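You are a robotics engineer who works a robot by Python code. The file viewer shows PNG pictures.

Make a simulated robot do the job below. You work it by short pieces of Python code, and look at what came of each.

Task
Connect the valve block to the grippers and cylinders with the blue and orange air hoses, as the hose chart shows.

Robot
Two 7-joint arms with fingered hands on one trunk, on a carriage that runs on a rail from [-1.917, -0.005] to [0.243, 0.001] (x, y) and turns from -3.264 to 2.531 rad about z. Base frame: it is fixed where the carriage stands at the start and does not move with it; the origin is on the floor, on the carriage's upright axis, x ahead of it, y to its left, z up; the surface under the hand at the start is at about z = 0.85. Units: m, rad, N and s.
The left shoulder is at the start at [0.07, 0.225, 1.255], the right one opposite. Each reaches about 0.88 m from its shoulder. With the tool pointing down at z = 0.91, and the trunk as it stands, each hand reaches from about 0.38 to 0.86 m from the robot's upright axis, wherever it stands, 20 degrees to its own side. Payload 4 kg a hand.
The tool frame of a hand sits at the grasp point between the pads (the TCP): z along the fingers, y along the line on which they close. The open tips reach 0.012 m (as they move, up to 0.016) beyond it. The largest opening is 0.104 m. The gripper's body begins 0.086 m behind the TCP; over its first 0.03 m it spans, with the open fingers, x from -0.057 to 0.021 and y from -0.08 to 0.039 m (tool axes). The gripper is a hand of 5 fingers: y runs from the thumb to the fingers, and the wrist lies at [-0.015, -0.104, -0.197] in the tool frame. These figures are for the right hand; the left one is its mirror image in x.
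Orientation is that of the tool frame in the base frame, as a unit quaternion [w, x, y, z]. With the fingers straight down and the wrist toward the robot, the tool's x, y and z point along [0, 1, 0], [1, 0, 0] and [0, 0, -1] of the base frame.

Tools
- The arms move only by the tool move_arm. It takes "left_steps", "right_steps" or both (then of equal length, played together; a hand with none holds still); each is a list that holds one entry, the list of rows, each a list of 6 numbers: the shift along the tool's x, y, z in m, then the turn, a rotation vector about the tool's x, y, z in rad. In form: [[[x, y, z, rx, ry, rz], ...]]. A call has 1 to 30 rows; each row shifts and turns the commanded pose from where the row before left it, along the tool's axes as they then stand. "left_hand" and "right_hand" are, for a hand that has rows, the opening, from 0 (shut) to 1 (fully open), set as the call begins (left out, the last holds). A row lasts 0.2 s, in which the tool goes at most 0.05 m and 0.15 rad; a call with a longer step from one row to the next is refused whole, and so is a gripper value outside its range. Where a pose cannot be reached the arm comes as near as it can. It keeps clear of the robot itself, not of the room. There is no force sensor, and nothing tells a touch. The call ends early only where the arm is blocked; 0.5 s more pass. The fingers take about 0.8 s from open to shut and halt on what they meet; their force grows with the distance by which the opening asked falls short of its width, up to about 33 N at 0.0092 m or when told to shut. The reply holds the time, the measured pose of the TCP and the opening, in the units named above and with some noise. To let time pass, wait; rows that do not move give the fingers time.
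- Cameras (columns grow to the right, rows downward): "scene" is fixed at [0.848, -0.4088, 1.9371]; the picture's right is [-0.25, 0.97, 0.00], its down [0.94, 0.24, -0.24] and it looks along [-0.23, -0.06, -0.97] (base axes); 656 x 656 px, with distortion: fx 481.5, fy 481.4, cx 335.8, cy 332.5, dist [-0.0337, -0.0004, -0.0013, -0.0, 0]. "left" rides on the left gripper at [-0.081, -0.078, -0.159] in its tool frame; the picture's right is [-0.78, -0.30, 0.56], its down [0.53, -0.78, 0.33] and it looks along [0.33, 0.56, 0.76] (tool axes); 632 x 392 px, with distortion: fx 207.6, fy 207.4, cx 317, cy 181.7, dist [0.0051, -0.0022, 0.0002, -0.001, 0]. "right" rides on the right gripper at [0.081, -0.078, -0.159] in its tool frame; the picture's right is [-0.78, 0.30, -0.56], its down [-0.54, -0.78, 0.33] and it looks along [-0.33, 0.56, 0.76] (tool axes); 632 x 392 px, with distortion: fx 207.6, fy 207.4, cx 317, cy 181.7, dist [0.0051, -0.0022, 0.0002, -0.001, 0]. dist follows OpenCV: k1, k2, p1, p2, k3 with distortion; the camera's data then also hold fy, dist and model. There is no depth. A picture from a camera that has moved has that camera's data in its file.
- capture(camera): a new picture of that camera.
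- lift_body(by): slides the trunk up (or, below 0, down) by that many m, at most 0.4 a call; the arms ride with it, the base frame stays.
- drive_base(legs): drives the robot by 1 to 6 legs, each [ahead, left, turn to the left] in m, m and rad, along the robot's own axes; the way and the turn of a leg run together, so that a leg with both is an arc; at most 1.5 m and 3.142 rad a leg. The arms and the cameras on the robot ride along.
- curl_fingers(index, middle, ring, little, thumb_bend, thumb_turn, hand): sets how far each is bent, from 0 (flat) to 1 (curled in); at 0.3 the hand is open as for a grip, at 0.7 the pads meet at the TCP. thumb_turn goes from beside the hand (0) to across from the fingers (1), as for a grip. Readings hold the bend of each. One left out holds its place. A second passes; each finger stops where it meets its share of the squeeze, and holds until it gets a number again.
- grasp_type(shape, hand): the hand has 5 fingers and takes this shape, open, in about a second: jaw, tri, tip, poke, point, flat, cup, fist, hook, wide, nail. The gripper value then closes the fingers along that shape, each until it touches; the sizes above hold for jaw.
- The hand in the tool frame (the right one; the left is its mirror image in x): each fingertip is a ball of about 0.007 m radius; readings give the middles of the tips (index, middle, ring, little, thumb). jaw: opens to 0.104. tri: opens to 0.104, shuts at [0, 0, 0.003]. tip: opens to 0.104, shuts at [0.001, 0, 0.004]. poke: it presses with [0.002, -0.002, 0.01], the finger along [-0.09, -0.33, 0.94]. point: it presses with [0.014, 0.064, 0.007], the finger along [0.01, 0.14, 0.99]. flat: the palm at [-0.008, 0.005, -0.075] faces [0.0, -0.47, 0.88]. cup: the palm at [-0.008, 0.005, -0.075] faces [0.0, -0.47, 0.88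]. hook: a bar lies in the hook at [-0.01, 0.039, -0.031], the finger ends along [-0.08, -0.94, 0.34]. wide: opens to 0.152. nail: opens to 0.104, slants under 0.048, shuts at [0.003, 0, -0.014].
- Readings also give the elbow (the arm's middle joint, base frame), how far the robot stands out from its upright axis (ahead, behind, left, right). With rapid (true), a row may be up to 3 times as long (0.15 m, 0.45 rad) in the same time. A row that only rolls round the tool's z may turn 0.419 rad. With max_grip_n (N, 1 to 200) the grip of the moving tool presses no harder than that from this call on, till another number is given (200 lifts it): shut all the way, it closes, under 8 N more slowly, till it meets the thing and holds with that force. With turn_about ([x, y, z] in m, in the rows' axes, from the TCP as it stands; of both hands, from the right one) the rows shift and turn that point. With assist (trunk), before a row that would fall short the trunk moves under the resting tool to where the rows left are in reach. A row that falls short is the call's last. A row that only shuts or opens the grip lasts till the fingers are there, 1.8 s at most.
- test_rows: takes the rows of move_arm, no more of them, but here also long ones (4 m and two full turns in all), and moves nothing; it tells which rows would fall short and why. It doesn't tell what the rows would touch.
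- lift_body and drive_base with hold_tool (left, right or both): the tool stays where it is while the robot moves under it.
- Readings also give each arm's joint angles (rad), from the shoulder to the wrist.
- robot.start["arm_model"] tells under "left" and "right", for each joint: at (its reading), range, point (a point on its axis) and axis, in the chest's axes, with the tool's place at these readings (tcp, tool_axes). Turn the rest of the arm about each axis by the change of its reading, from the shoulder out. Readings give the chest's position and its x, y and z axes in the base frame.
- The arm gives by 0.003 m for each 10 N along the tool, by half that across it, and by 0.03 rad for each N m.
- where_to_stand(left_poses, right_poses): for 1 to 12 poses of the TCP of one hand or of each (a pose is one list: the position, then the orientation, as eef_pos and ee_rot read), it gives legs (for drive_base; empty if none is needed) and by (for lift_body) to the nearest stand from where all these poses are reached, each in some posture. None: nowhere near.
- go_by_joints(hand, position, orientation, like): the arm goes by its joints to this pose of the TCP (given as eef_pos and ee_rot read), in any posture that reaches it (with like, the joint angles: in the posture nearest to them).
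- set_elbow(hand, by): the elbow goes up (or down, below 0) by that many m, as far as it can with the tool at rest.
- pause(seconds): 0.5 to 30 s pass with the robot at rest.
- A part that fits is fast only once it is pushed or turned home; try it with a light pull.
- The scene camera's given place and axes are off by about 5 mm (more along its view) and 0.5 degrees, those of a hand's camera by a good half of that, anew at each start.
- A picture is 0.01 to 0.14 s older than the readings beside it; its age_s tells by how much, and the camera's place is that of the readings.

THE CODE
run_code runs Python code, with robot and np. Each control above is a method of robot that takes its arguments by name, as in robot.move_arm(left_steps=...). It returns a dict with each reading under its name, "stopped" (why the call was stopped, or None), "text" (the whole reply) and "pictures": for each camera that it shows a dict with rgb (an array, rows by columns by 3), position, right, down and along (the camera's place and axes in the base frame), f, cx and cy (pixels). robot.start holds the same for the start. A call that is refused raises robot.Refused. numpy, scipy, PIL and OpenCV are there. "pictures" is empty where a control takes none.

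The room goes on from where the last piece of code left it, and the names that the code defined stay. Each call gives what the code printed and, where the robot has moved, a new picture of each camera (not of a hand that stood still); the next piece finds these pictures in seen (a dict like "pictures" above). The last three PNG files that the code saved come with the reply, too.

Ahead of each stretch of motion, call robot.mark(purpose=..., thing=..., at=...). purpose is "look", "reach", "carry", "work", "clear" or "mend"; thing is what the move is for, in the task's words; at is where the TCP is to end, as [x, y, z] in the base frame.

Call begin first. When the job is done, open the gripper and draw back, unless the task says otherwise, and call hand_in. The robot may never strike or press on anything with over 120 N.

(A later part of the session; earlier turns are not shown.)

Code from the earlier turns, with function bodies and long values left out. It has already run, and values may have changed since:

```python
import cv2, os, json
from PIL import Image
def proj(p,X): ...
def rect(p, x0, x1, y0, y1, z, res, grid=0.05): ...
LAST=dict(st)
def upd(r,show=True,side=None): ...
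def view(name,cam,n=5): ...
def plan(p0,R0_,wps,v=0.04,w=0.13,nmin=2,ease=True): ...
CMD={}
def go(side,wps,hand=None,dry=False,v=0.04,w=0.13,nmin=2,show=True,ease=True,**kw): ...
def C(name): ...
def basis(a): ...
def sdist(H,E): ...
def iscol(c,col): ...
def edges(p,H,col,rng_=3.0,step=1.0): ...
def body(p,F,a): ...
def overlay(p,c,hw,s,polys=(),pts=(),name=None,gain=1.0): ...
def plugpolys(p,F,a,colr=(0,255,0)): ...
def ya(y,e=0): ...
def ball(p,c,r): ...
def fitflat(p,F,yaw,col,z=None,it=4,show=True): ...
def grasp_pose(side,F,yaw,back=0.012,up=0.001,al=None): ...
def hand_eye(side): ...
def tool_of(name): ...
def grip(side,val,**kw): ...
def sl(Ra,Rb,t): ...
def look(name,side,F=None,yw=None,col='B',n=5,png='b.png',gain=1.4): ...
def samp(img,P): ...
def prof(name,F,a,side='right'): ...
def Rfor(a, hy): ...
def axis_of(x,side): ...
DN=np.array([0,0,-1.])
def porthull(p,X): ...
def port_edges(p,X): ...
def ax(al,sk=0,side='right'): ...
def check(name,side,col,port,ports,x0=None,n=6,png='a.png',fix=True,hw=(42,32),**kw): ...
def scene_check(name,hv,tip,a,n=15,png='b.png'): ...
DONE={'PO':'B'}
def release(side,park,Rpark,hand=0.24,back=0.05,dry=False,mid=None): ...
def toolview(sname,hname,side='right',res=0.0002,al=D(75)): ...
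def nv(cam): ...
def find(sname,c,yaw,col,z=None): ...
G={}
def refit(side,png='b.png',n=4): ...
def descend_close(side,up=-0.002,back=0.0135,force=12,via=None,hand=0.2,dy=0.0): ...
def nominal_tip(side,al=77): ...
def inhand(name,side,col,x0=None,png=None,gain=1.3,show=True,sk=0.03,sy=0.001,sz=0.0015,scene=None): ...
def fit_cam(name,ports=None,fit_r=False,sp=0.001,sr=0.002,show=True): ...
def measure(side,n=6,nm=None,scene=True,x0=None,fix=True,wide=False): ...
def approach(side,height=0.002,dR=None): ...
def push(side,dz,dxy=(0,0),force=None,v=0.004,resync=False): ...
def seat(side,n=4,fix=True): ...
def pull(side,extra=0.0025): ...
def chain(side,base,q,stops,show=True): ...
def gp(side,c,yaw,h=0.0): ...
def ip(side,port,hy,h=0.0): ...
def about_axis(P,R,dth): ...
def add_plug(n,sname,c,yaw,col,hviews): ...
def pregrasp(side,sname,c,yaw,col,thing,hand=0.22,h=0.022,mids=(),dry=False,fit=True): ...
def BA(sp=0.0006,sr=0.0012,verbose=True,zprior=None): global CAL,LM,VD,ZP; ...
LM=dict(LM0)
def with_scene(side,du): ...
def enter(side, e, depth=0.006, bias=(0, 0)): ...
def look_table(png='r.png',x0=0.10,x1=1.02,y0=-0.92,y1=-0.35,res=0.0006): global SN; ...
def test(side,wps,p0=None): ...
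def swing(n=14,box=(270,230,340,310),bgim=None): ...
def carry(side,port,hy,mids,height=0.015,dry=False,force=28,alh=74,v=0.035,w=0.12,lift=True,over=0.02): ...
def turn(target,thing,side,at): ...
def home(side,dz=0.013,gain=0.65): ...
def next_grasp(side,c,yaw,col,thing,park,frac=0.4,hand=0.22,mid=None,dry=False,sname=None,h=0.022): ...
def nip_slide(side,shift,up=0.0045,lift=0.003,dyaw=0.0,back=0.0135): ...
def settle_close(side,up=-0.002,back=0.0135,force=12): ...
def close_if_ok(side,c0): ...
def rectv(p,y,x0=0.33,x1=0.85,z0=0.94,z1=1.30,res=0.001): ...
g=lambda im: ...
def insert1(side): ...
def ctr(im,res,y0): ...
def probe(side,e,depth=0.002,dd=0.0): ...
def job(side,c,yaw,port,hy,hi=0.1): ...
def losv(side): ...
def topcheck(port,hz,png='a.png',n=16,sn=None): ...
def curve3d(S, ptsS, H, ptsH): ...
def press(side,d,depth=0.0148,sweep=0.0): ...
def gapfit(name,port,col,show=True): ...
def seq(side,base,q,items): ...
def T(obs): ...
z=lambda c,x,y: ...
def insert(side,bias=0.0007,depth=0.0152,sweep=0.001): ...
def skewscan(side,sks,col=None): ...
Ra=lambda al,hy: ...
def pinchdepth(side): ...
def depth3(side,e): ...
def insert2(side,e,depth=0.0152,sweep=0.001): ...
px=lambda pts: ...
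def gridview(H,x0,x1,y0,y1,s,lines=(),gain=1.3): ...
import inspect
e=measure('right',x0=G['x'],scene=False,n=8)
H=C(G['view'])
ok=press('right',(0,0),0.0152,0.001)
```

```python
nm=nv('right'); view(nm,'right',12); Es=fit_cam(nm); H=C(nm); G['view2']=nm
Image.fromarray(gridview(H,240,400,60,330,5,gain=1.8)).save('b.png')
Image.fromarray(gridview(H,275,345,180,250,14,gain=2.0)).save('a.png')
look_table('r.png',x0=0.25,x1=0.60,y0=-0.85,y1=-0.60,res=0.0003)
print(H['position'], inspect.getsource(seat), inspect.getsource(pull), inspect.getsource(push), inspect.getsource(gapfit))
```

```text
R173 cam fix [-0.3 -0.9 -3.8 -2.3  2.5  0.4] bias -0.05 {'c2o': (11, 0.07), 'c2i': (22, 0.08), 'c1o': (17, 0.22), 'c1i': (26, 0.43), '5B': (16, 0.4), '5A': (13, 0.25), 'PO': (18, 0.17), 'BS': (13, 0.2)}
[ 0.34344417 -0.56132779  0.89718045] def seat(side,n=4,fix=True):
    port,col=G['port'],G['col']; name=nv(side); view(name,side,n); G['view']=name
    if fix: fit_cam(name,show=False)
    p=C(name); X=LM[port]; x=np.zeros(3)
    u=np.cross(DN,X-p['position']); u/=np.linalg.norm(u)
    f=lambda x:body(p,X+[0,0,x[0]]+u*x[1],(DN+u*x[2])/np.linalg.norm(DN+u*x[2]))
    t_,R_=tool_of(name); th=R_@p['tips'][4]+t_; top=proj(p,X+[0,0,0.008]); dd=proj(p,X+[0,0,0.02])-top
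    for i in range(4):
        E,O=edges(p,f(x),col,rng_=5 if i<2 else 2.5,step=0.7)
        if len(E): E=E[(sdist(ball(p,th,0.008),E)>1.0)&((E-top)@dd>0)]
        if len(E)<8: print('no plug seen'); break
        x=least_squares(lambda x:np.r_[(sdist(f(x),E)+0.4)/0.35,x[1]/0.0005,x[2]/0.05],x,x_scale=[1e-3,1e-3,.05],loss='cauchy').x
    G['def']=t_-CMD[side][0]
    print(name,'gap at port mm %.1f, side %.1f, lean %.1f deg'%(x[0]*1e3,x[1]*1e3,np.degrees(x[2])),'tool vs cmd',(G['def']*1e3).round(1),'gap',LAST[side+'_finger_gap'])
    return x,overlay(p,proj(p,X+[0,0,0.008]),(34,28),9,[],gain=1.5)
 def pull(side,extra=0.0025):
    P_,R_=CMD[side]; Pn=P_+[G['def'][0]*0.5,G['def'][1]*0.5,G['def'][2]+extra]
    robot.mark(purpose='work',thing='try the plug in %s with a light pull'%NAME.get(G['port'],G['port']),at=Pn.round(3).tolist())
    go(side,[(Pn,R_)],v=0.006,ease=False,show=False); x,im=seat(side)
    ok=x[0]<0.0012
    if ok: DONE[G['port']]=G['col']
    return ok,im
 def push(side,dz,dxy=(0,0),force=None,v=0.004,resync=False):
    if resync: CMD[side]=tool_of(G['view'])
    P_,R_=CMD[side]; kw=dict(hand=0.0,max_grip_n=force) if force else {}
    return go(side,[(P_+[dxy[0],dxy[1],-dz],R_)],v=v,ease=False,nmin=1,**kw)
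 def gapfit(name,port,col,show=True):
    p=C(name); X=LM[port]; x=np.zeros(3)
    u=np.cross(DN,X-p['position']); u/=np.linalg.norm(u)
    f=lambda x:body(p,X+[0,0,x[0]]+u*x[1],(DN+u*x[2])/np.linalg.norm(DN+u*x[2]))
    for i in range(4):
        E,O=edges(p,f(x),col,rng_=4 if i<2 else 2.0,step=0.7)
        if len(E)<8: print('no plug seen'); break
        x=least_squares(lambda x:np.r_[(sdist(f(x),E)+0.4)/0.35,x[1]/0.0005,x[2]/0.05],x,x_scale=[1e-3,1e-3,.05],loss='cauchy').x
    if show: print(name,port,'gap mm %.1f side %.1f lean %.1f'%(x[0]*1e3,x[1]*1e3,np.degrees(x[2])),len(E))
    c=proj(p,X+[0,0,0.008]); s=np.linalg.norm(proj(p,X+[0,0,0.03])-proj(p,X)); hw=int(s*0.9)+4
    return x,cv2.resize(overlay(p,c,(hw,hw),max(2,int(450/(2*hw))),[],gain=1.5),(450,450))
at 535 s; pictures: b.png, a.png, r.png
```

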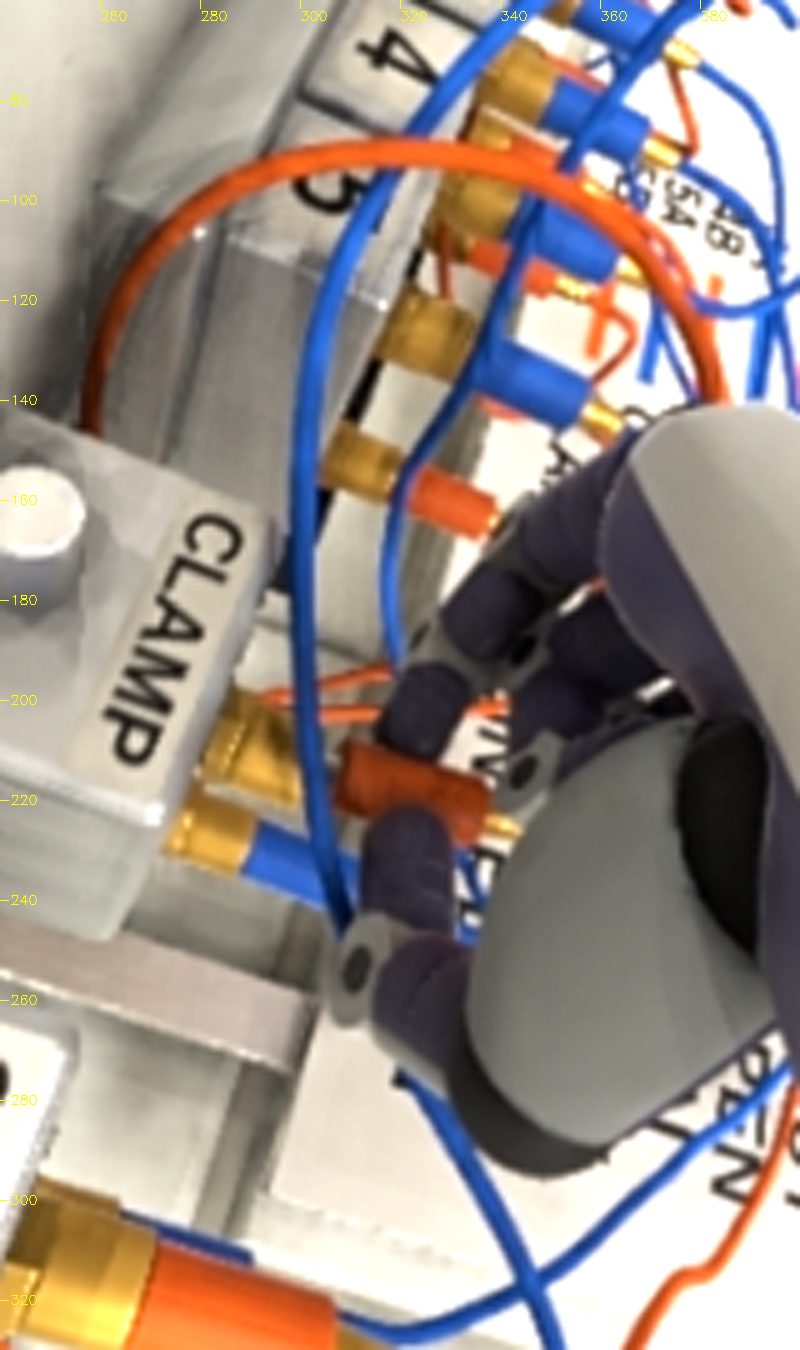

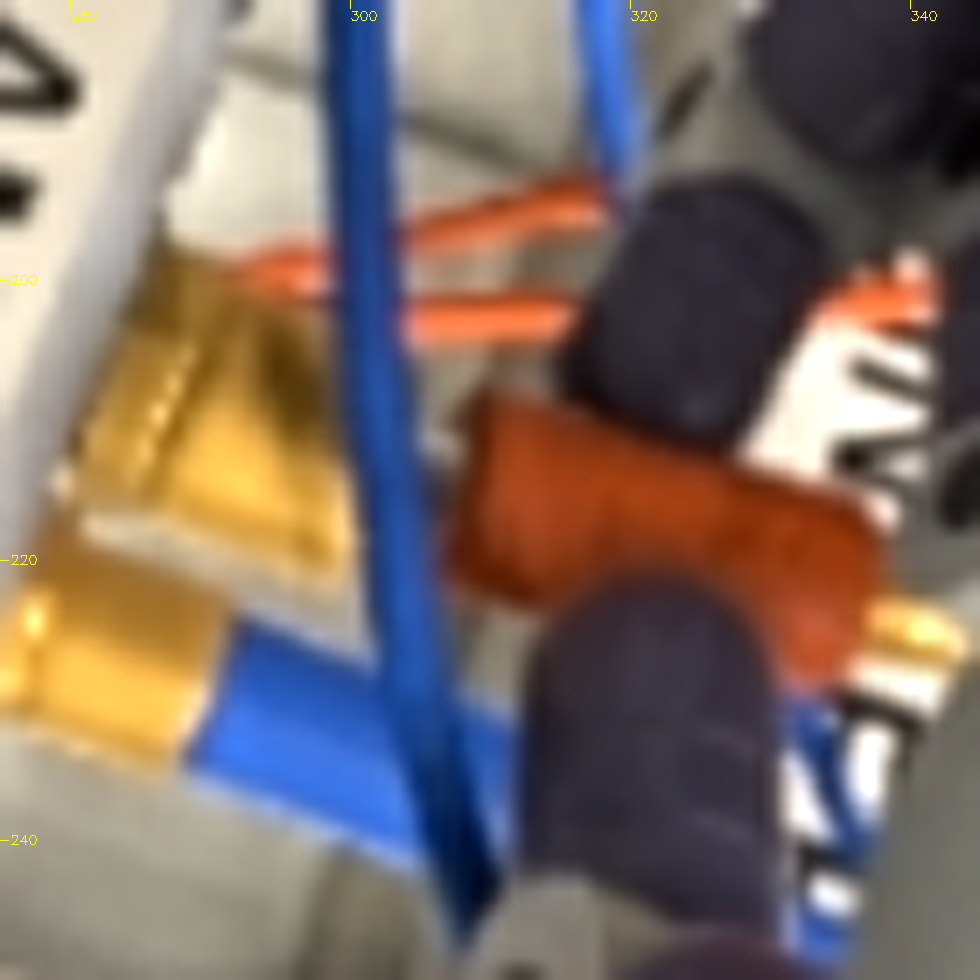

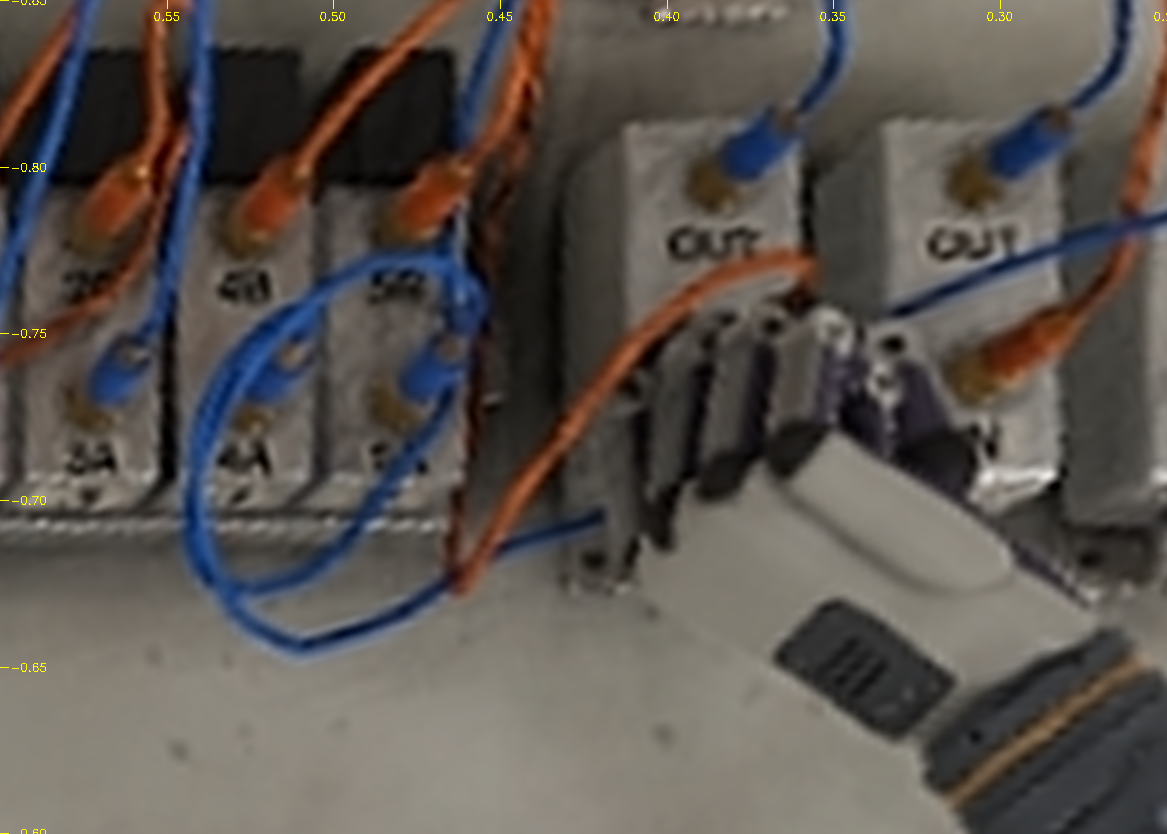

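```python
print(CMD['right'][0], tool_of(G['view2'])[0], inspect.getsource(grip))
P_,R_=CMD['right']
robot.mark(purpose='mend',thing='square the pinch on the orange plug in CLAMP CYLINDER IN',at=(P_+[0,0,0.0115]).round(3).tolist())
go('right',[(P_+[0.0005,0,0.0115],R_)],v=0.006,ease=False,nmin=1)
grip('right',0.0,max_grip_n=9)
x,im=seat('right',n=8); Image.fromarray(im).save('b.png')
e=measure('right',nm=G['view'],x0=G['x'],scene=False); pinchdepth('right')
```

```text
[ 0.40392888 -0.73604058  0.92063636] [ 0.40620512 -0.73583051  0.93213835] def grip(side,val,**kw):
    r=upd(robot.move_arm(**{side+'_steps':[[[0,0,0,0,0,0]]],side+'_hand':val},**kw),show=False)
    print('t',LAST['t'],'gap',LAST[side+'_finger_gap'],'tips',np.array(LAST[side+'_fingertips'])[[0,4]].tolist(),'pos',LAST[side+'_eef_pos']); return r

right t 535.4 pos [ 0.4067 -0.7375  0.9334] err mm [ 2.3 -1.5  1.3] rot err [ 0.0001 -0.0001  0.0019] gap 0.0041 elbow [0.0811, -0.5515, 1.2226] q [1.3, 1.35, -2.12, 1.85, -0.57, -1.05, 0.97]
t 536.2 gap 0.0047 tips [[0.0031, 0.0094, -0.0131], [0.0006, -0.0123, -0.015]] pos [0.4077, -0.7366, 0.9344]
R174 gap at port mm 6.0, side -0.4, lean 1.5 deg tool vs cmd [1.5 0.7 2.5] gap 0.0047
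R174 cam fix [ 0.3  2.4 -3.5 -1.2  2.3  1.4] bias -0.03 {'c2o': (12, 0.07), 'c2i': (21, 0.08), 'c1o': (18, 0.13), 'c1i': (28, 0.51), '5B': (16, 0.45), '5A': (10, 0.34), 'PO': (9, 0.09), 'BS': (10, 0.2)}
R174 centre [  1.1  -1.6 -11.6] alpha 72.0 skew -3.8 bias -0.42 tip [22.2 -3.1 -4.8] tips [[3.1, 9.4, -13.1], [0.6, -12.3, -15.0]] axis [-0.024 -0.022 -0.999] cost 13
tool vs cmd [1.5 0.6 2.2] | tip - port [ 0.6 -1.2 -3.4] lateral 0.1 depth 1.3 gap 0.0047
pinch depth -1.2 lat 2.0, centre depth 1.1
at 536 s; pictures: scene, b.png, a.png
```

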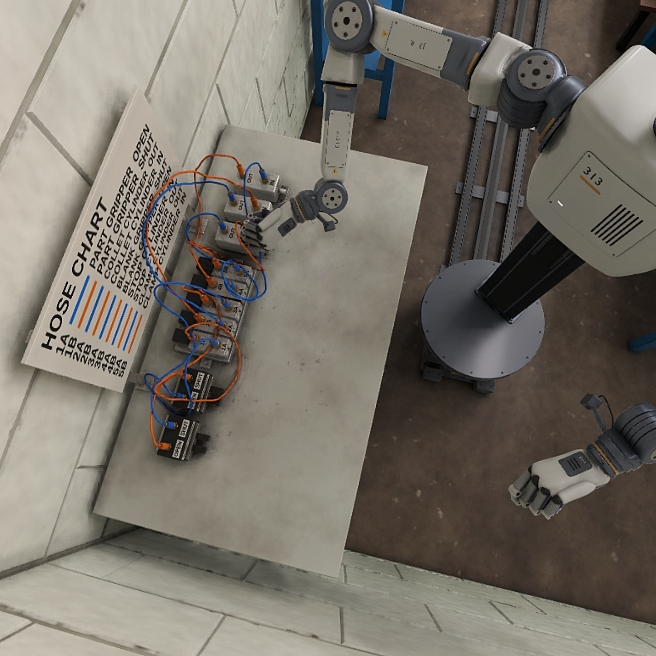

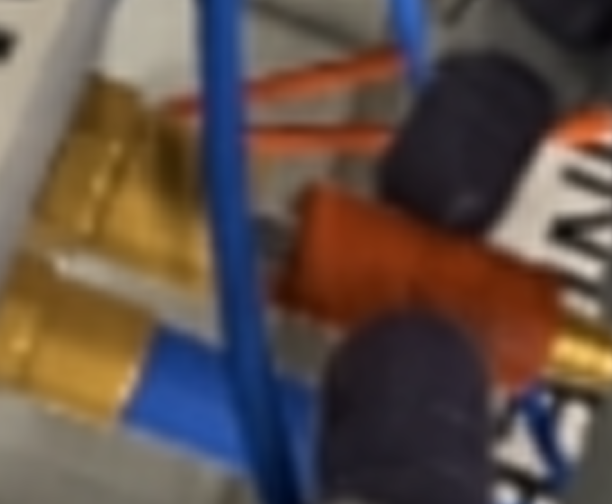

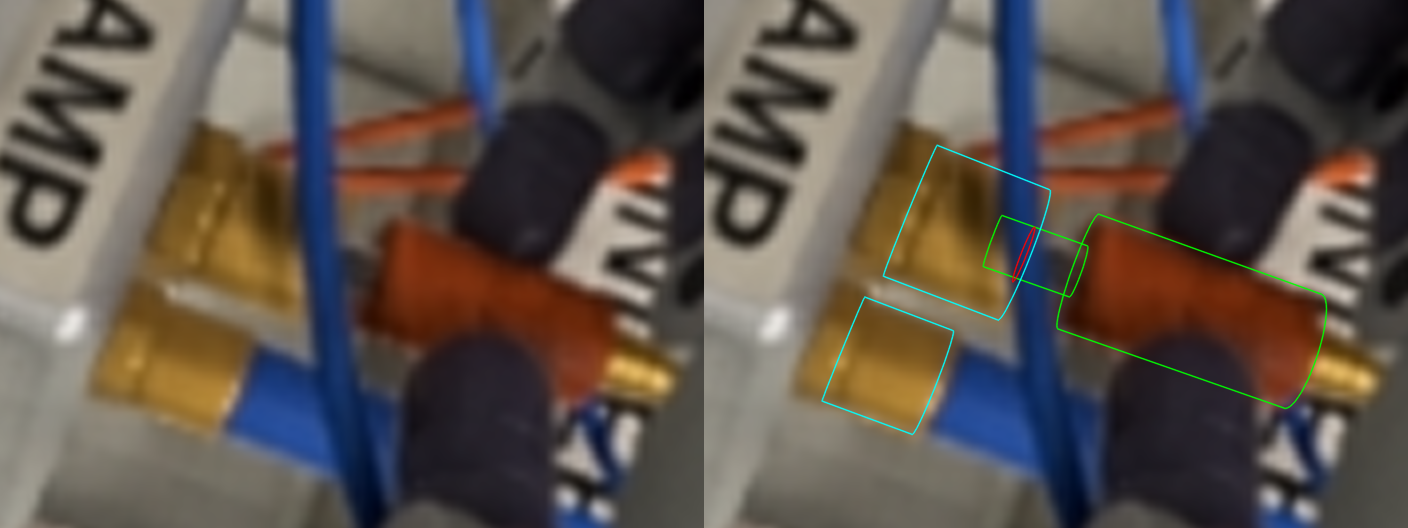

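```python
los,lat=losv('right'); print(los,lat)
robot.mark(purpose='work',thing='push the orange plug home in CLAMP CYLINDER IN',at=(CMD['right'][0]-[0,0,0.007]).round(3).tolist())
d=-0.0011*los-0.0004*lat
P_,Rc=CMD['right']
upd(robot.move_arm(right_steps=[[[float(v) for v in Rc.T@d]+[0.,0.,0.]]],right_hand=0.0,max_grip_n=33),show=False); CMD['right']=(P_+d,Rc)
print(np.array(LAST['right_fingertips'])[[0,4]],LAST['right_finger_gap'])
ok=press('right',(0,0),0.0128,0.0016); print(ok, np.array(LAST['right_fingertips'])[[0,4]])
```

```text
[ 0.35283076 -0.93568716  0.        ] [ 0.93568716  0.35283076 -0.        ]
[[ 0.0047  0.0086 -0.0127]
 [ 0.0016 -0.0118 -0.0152]] 0.0045
R175 gap at port mm 0.5, side -0.0, lean 1.8 deg tool vs cmd [2.2 0.3 8. ] gap 0.0034
R176 gap at port mm 1.0, side 0.2, lean -0.4 deg tool vs cmd [ 0.7 -0.4 -1.5] gap 0.0034
holds
True [[ 0.0037  0.0091 -0.0136]
 [ 0.0033 -0.0103 -0.0146]]
at 539 s; pictures: scene, right, a.png
```

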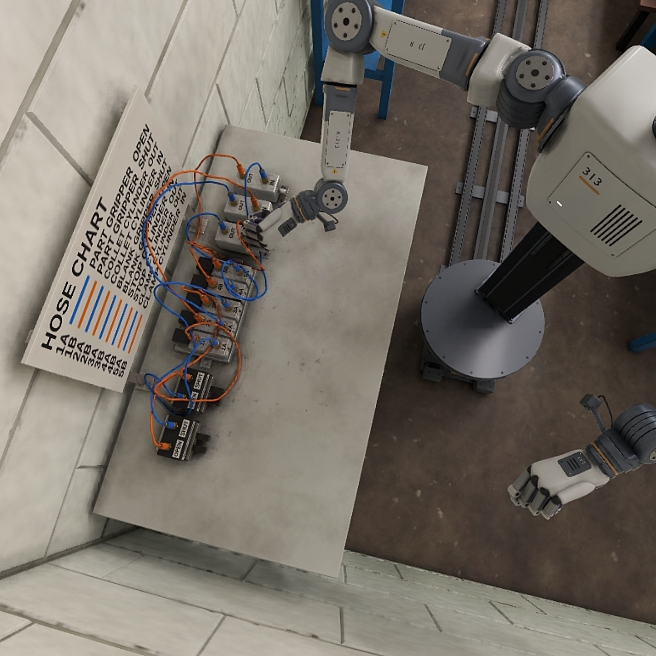

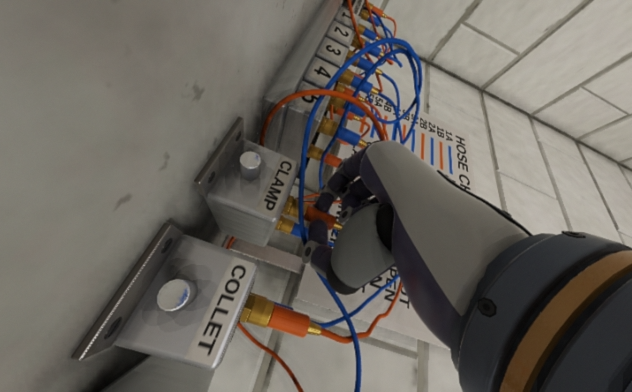

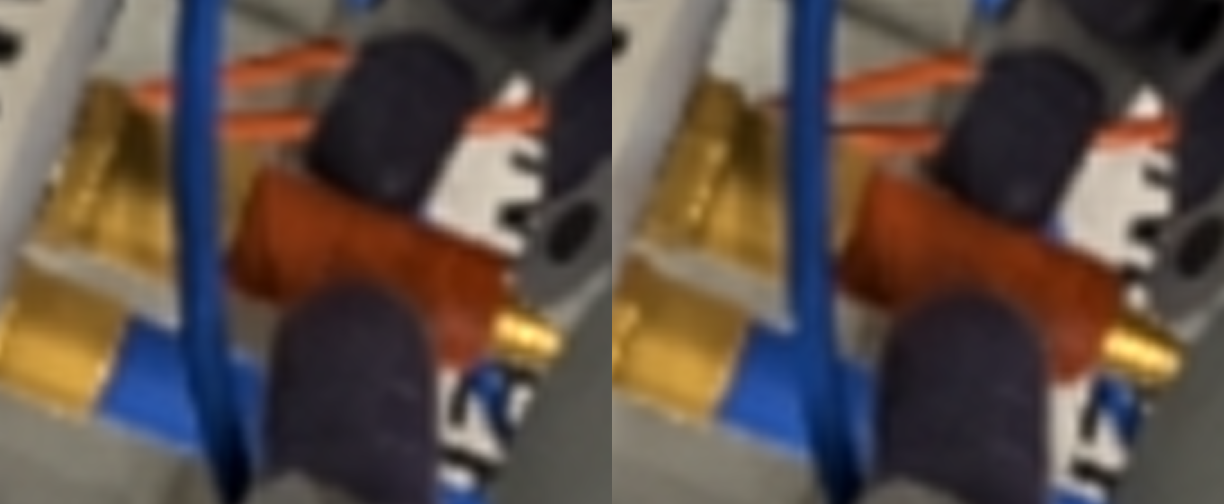

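```python
nm=nv('right'); view(nm,'right',14); fit_cam(nm); H=C(nm); G['view']=nm
X=LM['c1i']; c=proj(H,X+[0,0,0.006])
i0=overlay(H,c,(28,22),12,[],gain=2.2); i1=overlay(H,c,(28,22),12,[(porthull(H,X),(0,255,255))]+plugpolys(H,X,DN),gain=2.2)
Image.fromarray(np.hstack([i0,i1])).save('a.png')
for k,cl in [('c1i','O'),('c2i','O'),('c1o','B'),('5B','O'),('5A','B')]: gapfit(nm,k,cl)
P_,R_=CMD['right']; print(P_)
Rp=Ra(70,-93)
release('right',np.array([0.43,-0.56,1.04]),Rp,hand=0.2,dry=True)
```

```text
R177 cam fix [ 0.   2.9 -2.   0.3  1.7 -1.7] bias -0.05 {'c2o': (12, 0.06), 'c2i': (22, 0.13), 'c1o': (18, 0.18), 'c1i': (13, 0.44), '5B': (15, 0.36), '5A': (12, 0.32), 'PO': (9, 0.15), 'BS': (9, 0.41)}
R177 c1i gap mm 0.4 side 0.0 lean -0.6 103
R177 c2i gap mm 0.6 side 0.1 lean 0.0 174
R177 c1o gap mm 0.7 side 0.1 lean -1.9 54
R177 5B gap mm -2.3 side 0.2 lean -0.9 58
R177 5A gap mm -0.7 side 0.2 lean -1.9 98
[ 0.40314985 -0.73490635  0.93084177]
7 rows
sim q [ 1.01  1.34 -1.59  2.49 -0.26 -1.54  0.45] margin 0.03 err 0.0000 min elbow z 1.204
every row is in reach
right fingertips at the last pose, as now bent (base frame): [[0.441, -0.549, 1.042], [0.432, -0.51, 1.07], [0.429, -0.51, 1.088], [0.428, -0.509, 1.101], [0.421, -0.547, 1.045]]
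at 539 s; pictures: scene, a.png
```

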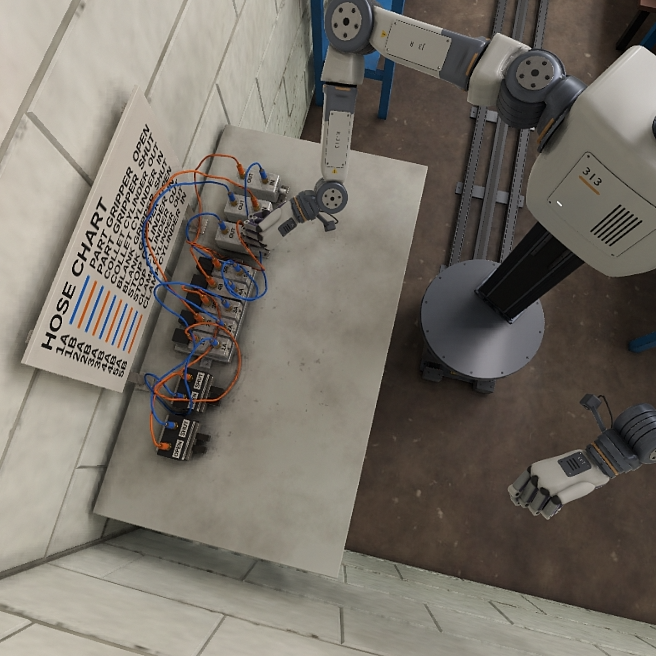

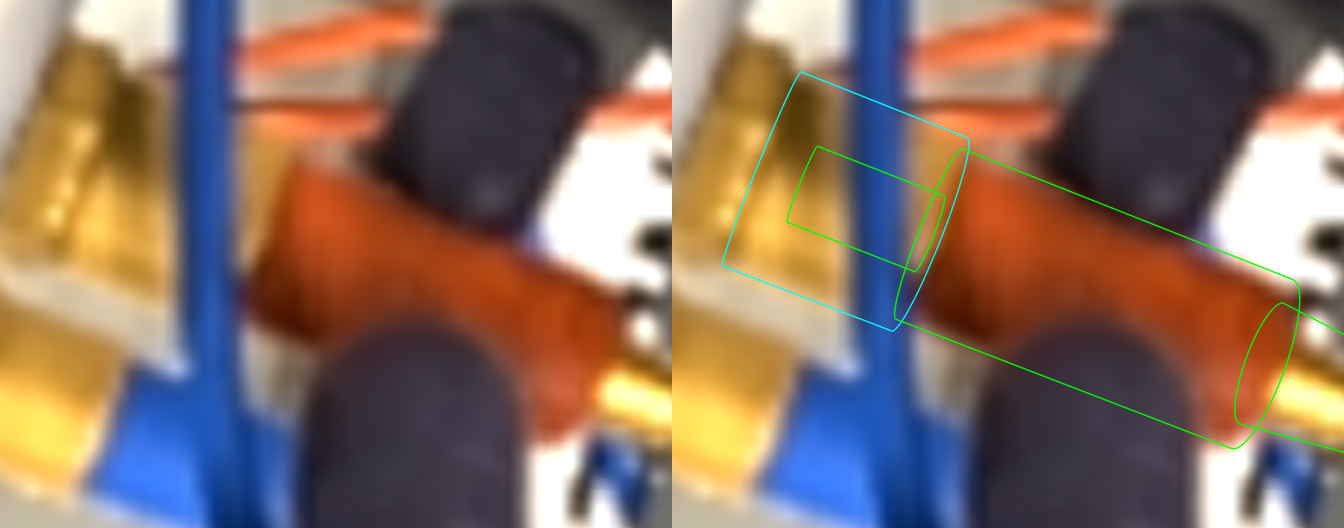

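```python
P_,R_=CMD['right']
for park,Rp in [((0.50,-0.54,1.03),Ra(55,-80)),((0.52,-0.53,1.02),Ra(50,-75)),((0.55,-0.52,1.02),Ra(55,-70))]:
    park=np.array(park); h=R_[:,2].copy(); h[2]=0; h/=np.linalg.norm(h)
    wp=[(P_-0.02*h+[0,0,0.004],R_),(P_-0.055*h+[0,0,0.025],R_),(np.array([0.415,-0.615,0.985]),sl(R_,Rp,0.3)),(park,Rp)]
    go('right',wp,dry=True)
```

```text
8 rows
sim q [ 1.13  1.32 -1.51  2.39  0.11 -1.17  0.38] margin 0.10 err 0.0000 min elbow z 1.213
every row is in reach
right fingertips at the last pose, as now bent (base frame): [[0.508, -0.528, 1.036], [0.492, -0.5, 1.073], [0.49, -0.505, 1.089], [0.489, -0.508, 1.102], [0.488, -0.531, 1.039]]
9 rows
sim q [ 1.14  1.3  -1.48  2.34  0.23 -1.04  0.32] margin 0.11 err 0.0000 min elbow z 1.212
every row is in reach
right fingertips at the last pose, as now bent (base frame): [[0.527, -0.518, 1.027], [0.509, -0.495, 1.067], [0.508, -0.501, 1.083], [0.508, -0.505, 1.095], [0.507, -0.523, 1.03]]
9 rows
sim q [ 1.13  1.22 -1.5   2.3   0.13 -1.02  0.28] margin 0.11 err 0.0000 min elbow z 1.200
every row is in reach
right fingertips at the last pose, as now bent (base frame): [[0.555, -0.507, 1.026], [0.535, -0.482, 1.063], [0.533, -0.487, 1.079], [0.534, -0.49, 1.092], [0.537, -0.513, 1.029]]
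at 539 s; pictures: scene
```

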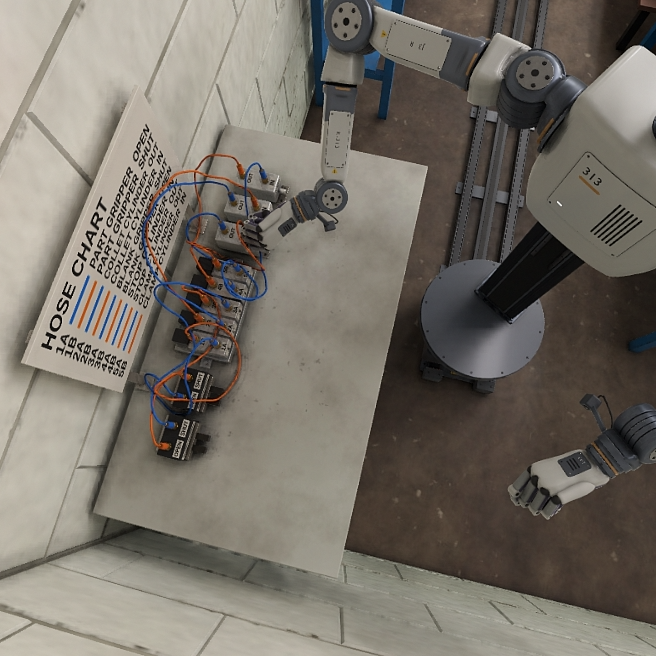

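```python
park=np.array([0.50,-0.54,1.03]); Rp=Ra(55,-80)
robot.mark(purpose='clear',thing='orange plug in CLAMP CYLINDER IN',at=park.tolist())
release('right',np.array([0.415,-0.615,0.985]),sl(R_,Rp,0.3),hand=0.2,back=0.055)
nm=nv('right'); view(nm,'right',8); fit_cam(nm); H=C(nm)
ims=[gapfit(nm,k,cl)[1] for k,cl in [('c1i','O'),('c2i','O'),('c1o','B')]]
Image.fromarray(np.hstack(ims)).save('a.png')
look_table('r.png',x0=0.18,x1=0.70,y0=-0.95,y1=-0.55,res=0.00045)
```

```text
right t 541.6 [0.4189, -0.6167, 0.9869] elbow [0.0536, -0.5398, 1.2374] q [ 1.34  1.44 -2.06  2.29 -0.4  -1.2   0.69]
R178 cam fix [-0.   0.1  0.3 -0.3  1.   0.6] bias -0.01 {'c2i': (12, 0.12), 'c1o': (10, 0.31), '5B': (10, 0.77)}
R178 c1i gap mm 2.1 side 1.2 lean 1.1 69
R178 c2i gap mm 1.8 side -0.1 lean -0.5 109
R178 c1o gap mm 1.7 side 0.4 lean -1.8 61
at 542 s; pictures: scene, right, a.png, r.png
```

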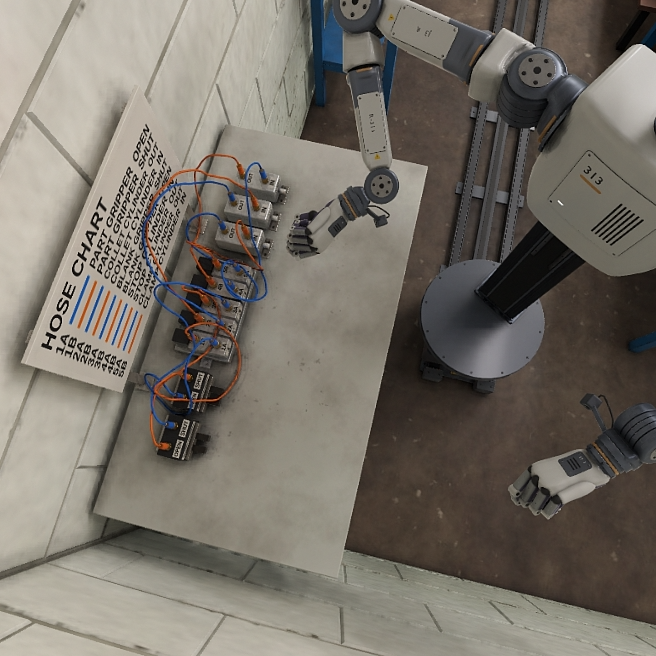

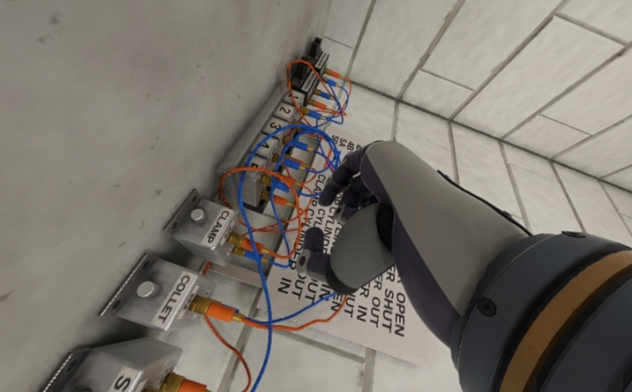

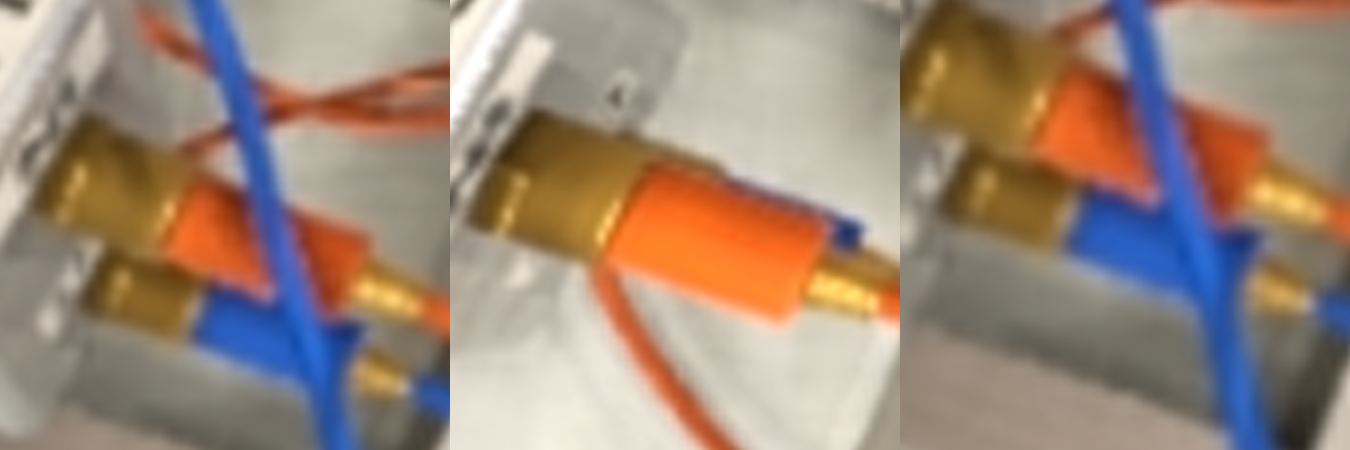

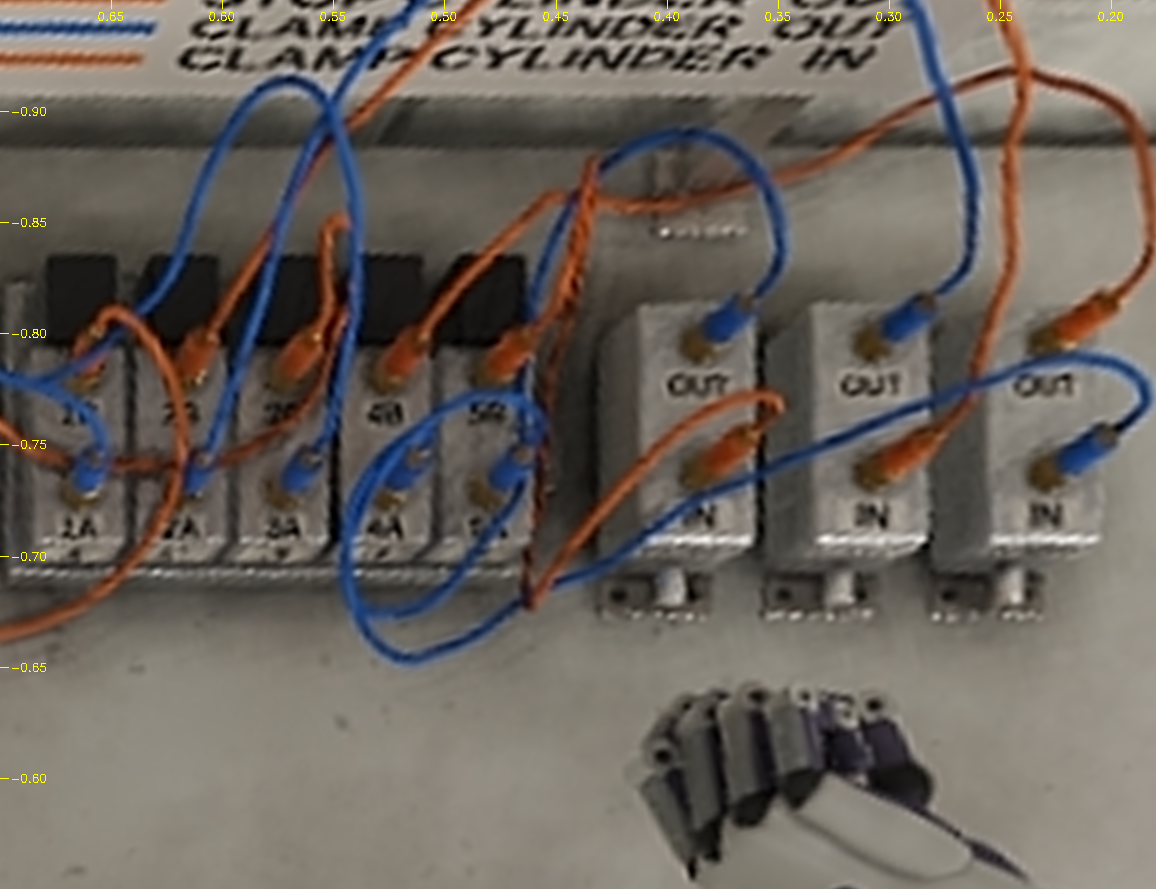

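```python
p0,R0c=CMD['right']; rows,P,R=plan(p0,R0c,[(park,Rp)],0.035,0.13)
r=upd(robot.move_arm(right_steps=[rows],left_steps=[[[0.]*6 for _ in rows]],right_hand=1.0,left_hand=1.0),show=False); CMD['right']=(P[-1],R[-1])
print(r.get('stopped'),LAST['right_eef_pos'],LAST['left_eef_pos'],LAST['right_finger_gap'],LAST['left_finger_gap'])
look_table('r.png',x0=0.12,x1=0.95,y0=-1.02,y1=-0.58,res=0.00055)
nm=nv('right'); view(nm,'right',12); fit_cam(nm); H=C(nm)
Image.fromarray(cv2.resize(np.clip(H['rgb']*1.3,0,255).astype(np.uint8),None,fx=2.5,fy=2.5,interpolation=cv2.INTER_CUBIC)).save('a.png'); print(DONE,len(DONE))
```

```text
None [0.4999, -0.542, 1.0319] [0.846, -0.0593, 1.0687] 0.0982 0.1023
R179 cam fix [-0.1  0.3 -1.  -0.4 -0.8 -0.3] bias -0.11 {'c1i': (12, 0.14), '3B': (14, 1.84)}
{'PO': 'B', '4B': 'O', 'c3o': 'O', '3B': 'O', 'BO': 'O', 'BS': 'B', 'c2o': 'B', 'c2i': 'O', '2B': 'O', '2A': 'B', '1B': 'O', 'PS': 'O', '3A': 'B', '1A': 'B', '5B': 'O', '4A': 'B', '5A': 'B', 'c1o': 'B', 'c3i': 'B', 'c1i': 'O'} 20
at 544 s; pictures: scene, right, left, r.png, a.png
```

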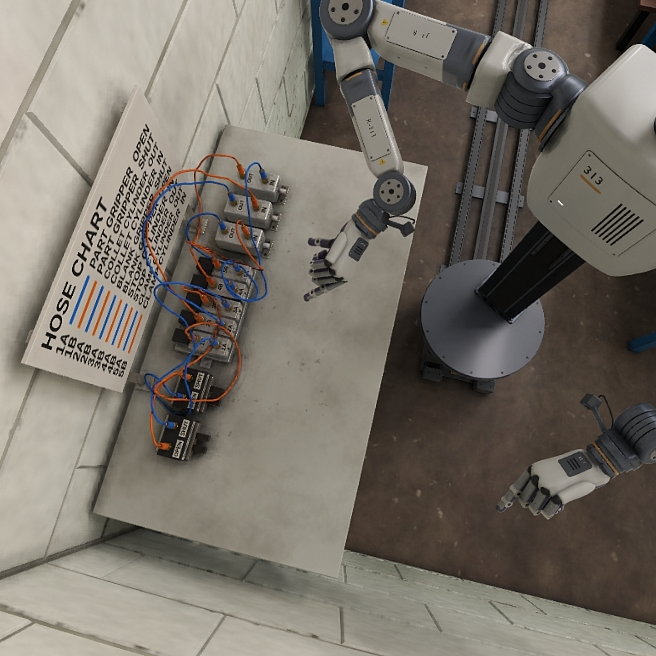

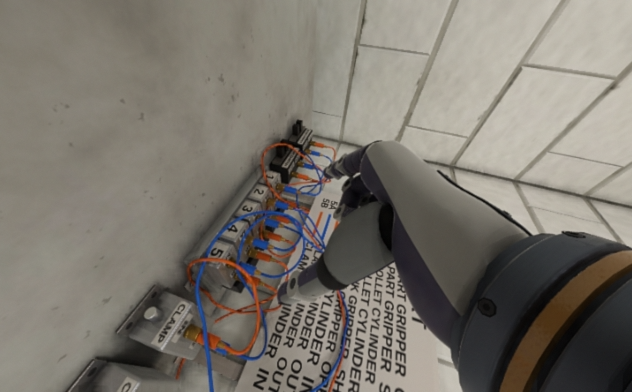

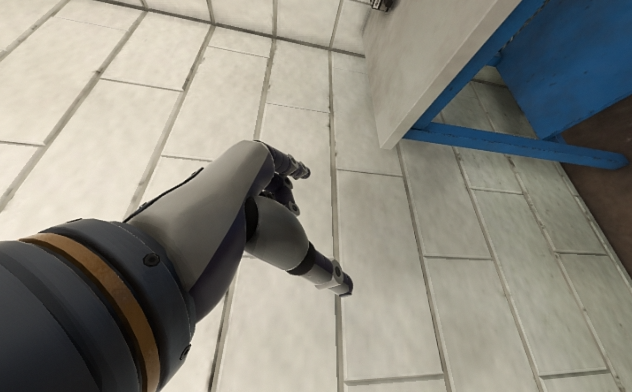

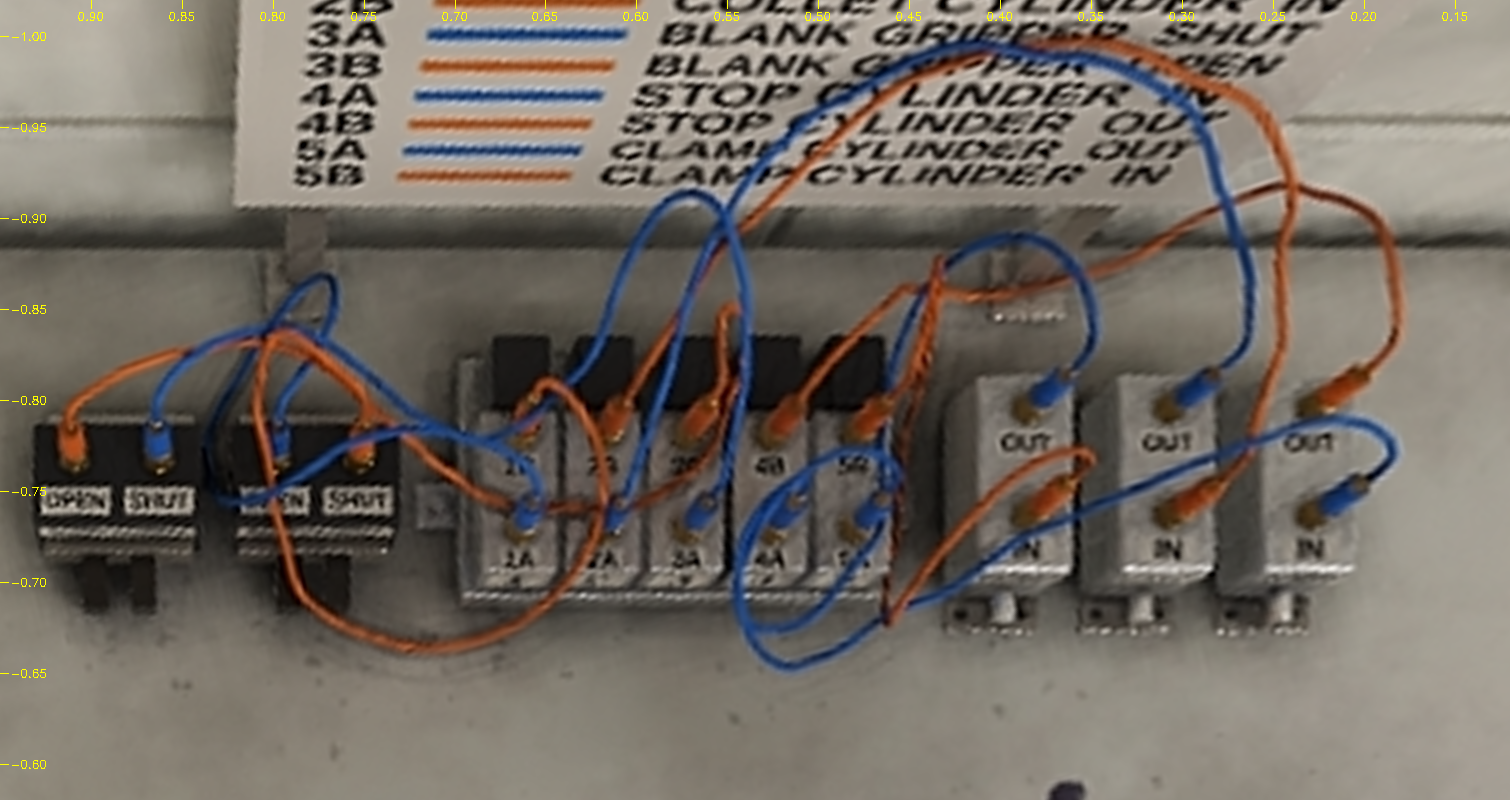

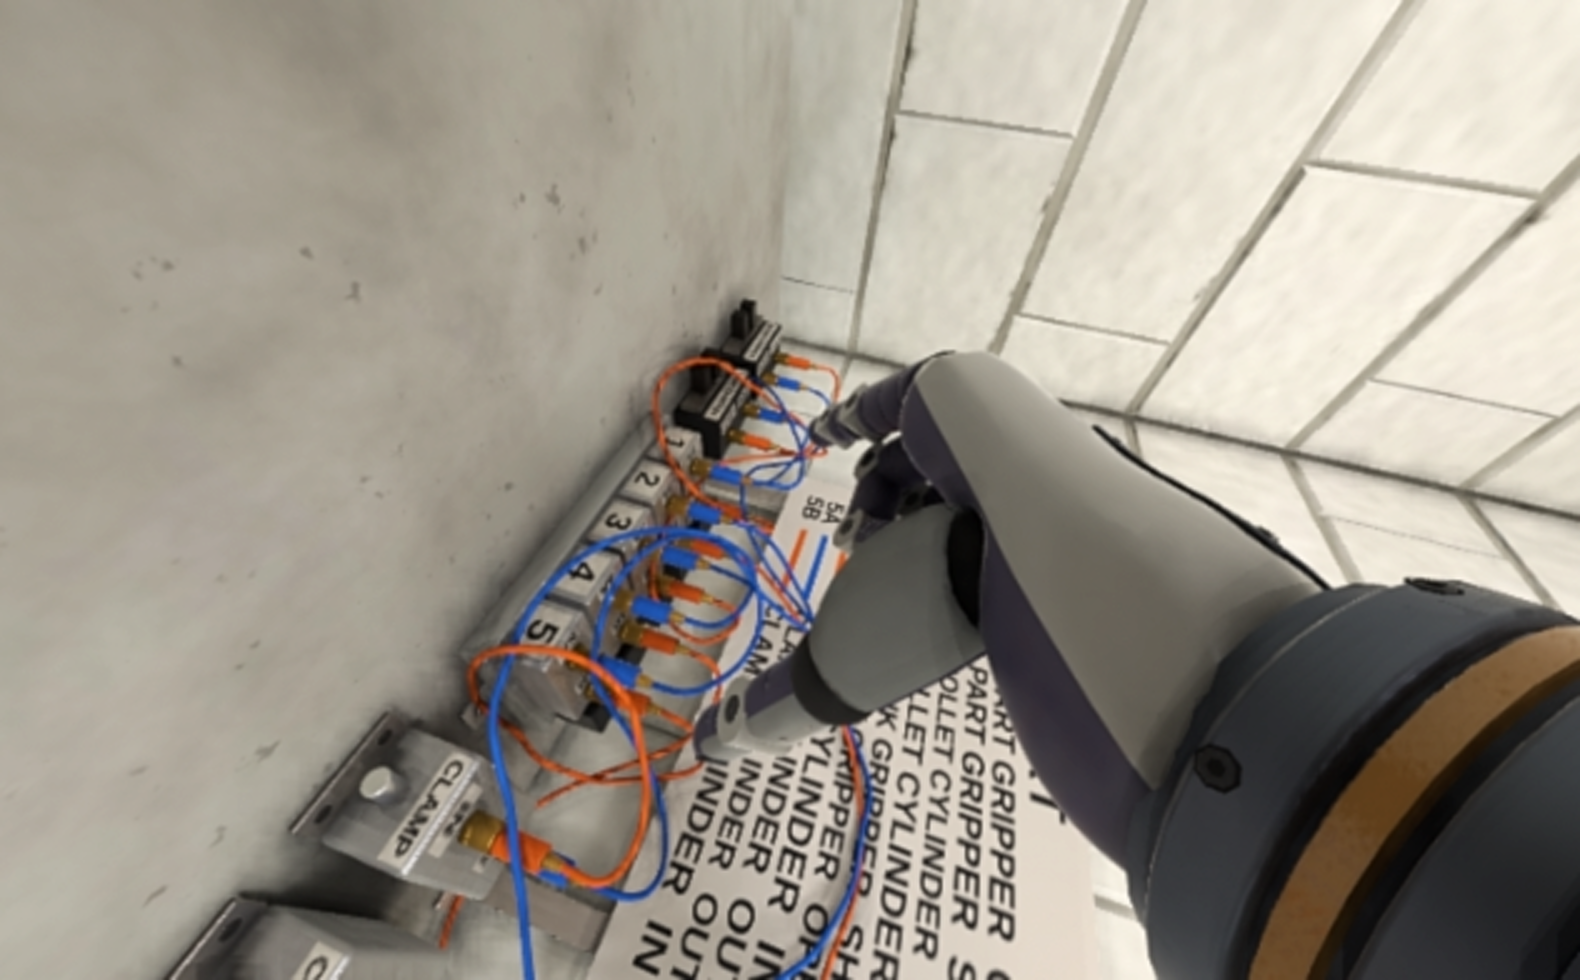

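```python
SN=nv('scene'); view(SN,'scene',24); S=C(SN)
im=rect(S,0.48,0.95,-0.94,-0.64,0.856,0.00031,0.05); Image.fromarray(np.clip(im*1.25,0,255).astype(np.uint8)).save('r.png')
# chart, rectified on its face
xs=np.arange(0.86,0.30,-0.0005); zs=np.arange(1.33,0.92,-0.0005); X,Z=np.meshgrid(xs,zs)
uv=proj(S,np.stack([X,np.full_like(X,-0.856),Z],-1)).astype(np.float32)
Image.fromarray(np.clip(cv2.remap(S['rgb'],uv[...,0],uv[...,1],cv2.INTER_CUBIC),0,255).astype(np.uint8)).save('b.png')
tiles=[]
for k,cl in DONE.items():
    c=proj(S,LM[k]+[0,0,0.012]); t=overlay(S,c,(11,11),12,plugpolys(S,LM[k],DN)[:1]+[(body(S,LM[k],DN),(0,255,0))],gain=1.5).copy()
    cv2.putText(t,k+' '+cl,(4,16),0,0.55,(255,255,0),2); tiles.append(t)
Image.fromarray(np.vstack([np.hstack(tiles[i:i+5]) for i in range(0,20,5)])).save('a.png')
```

```text
at 544 s; pictures: r.png, b.png, a.png
```

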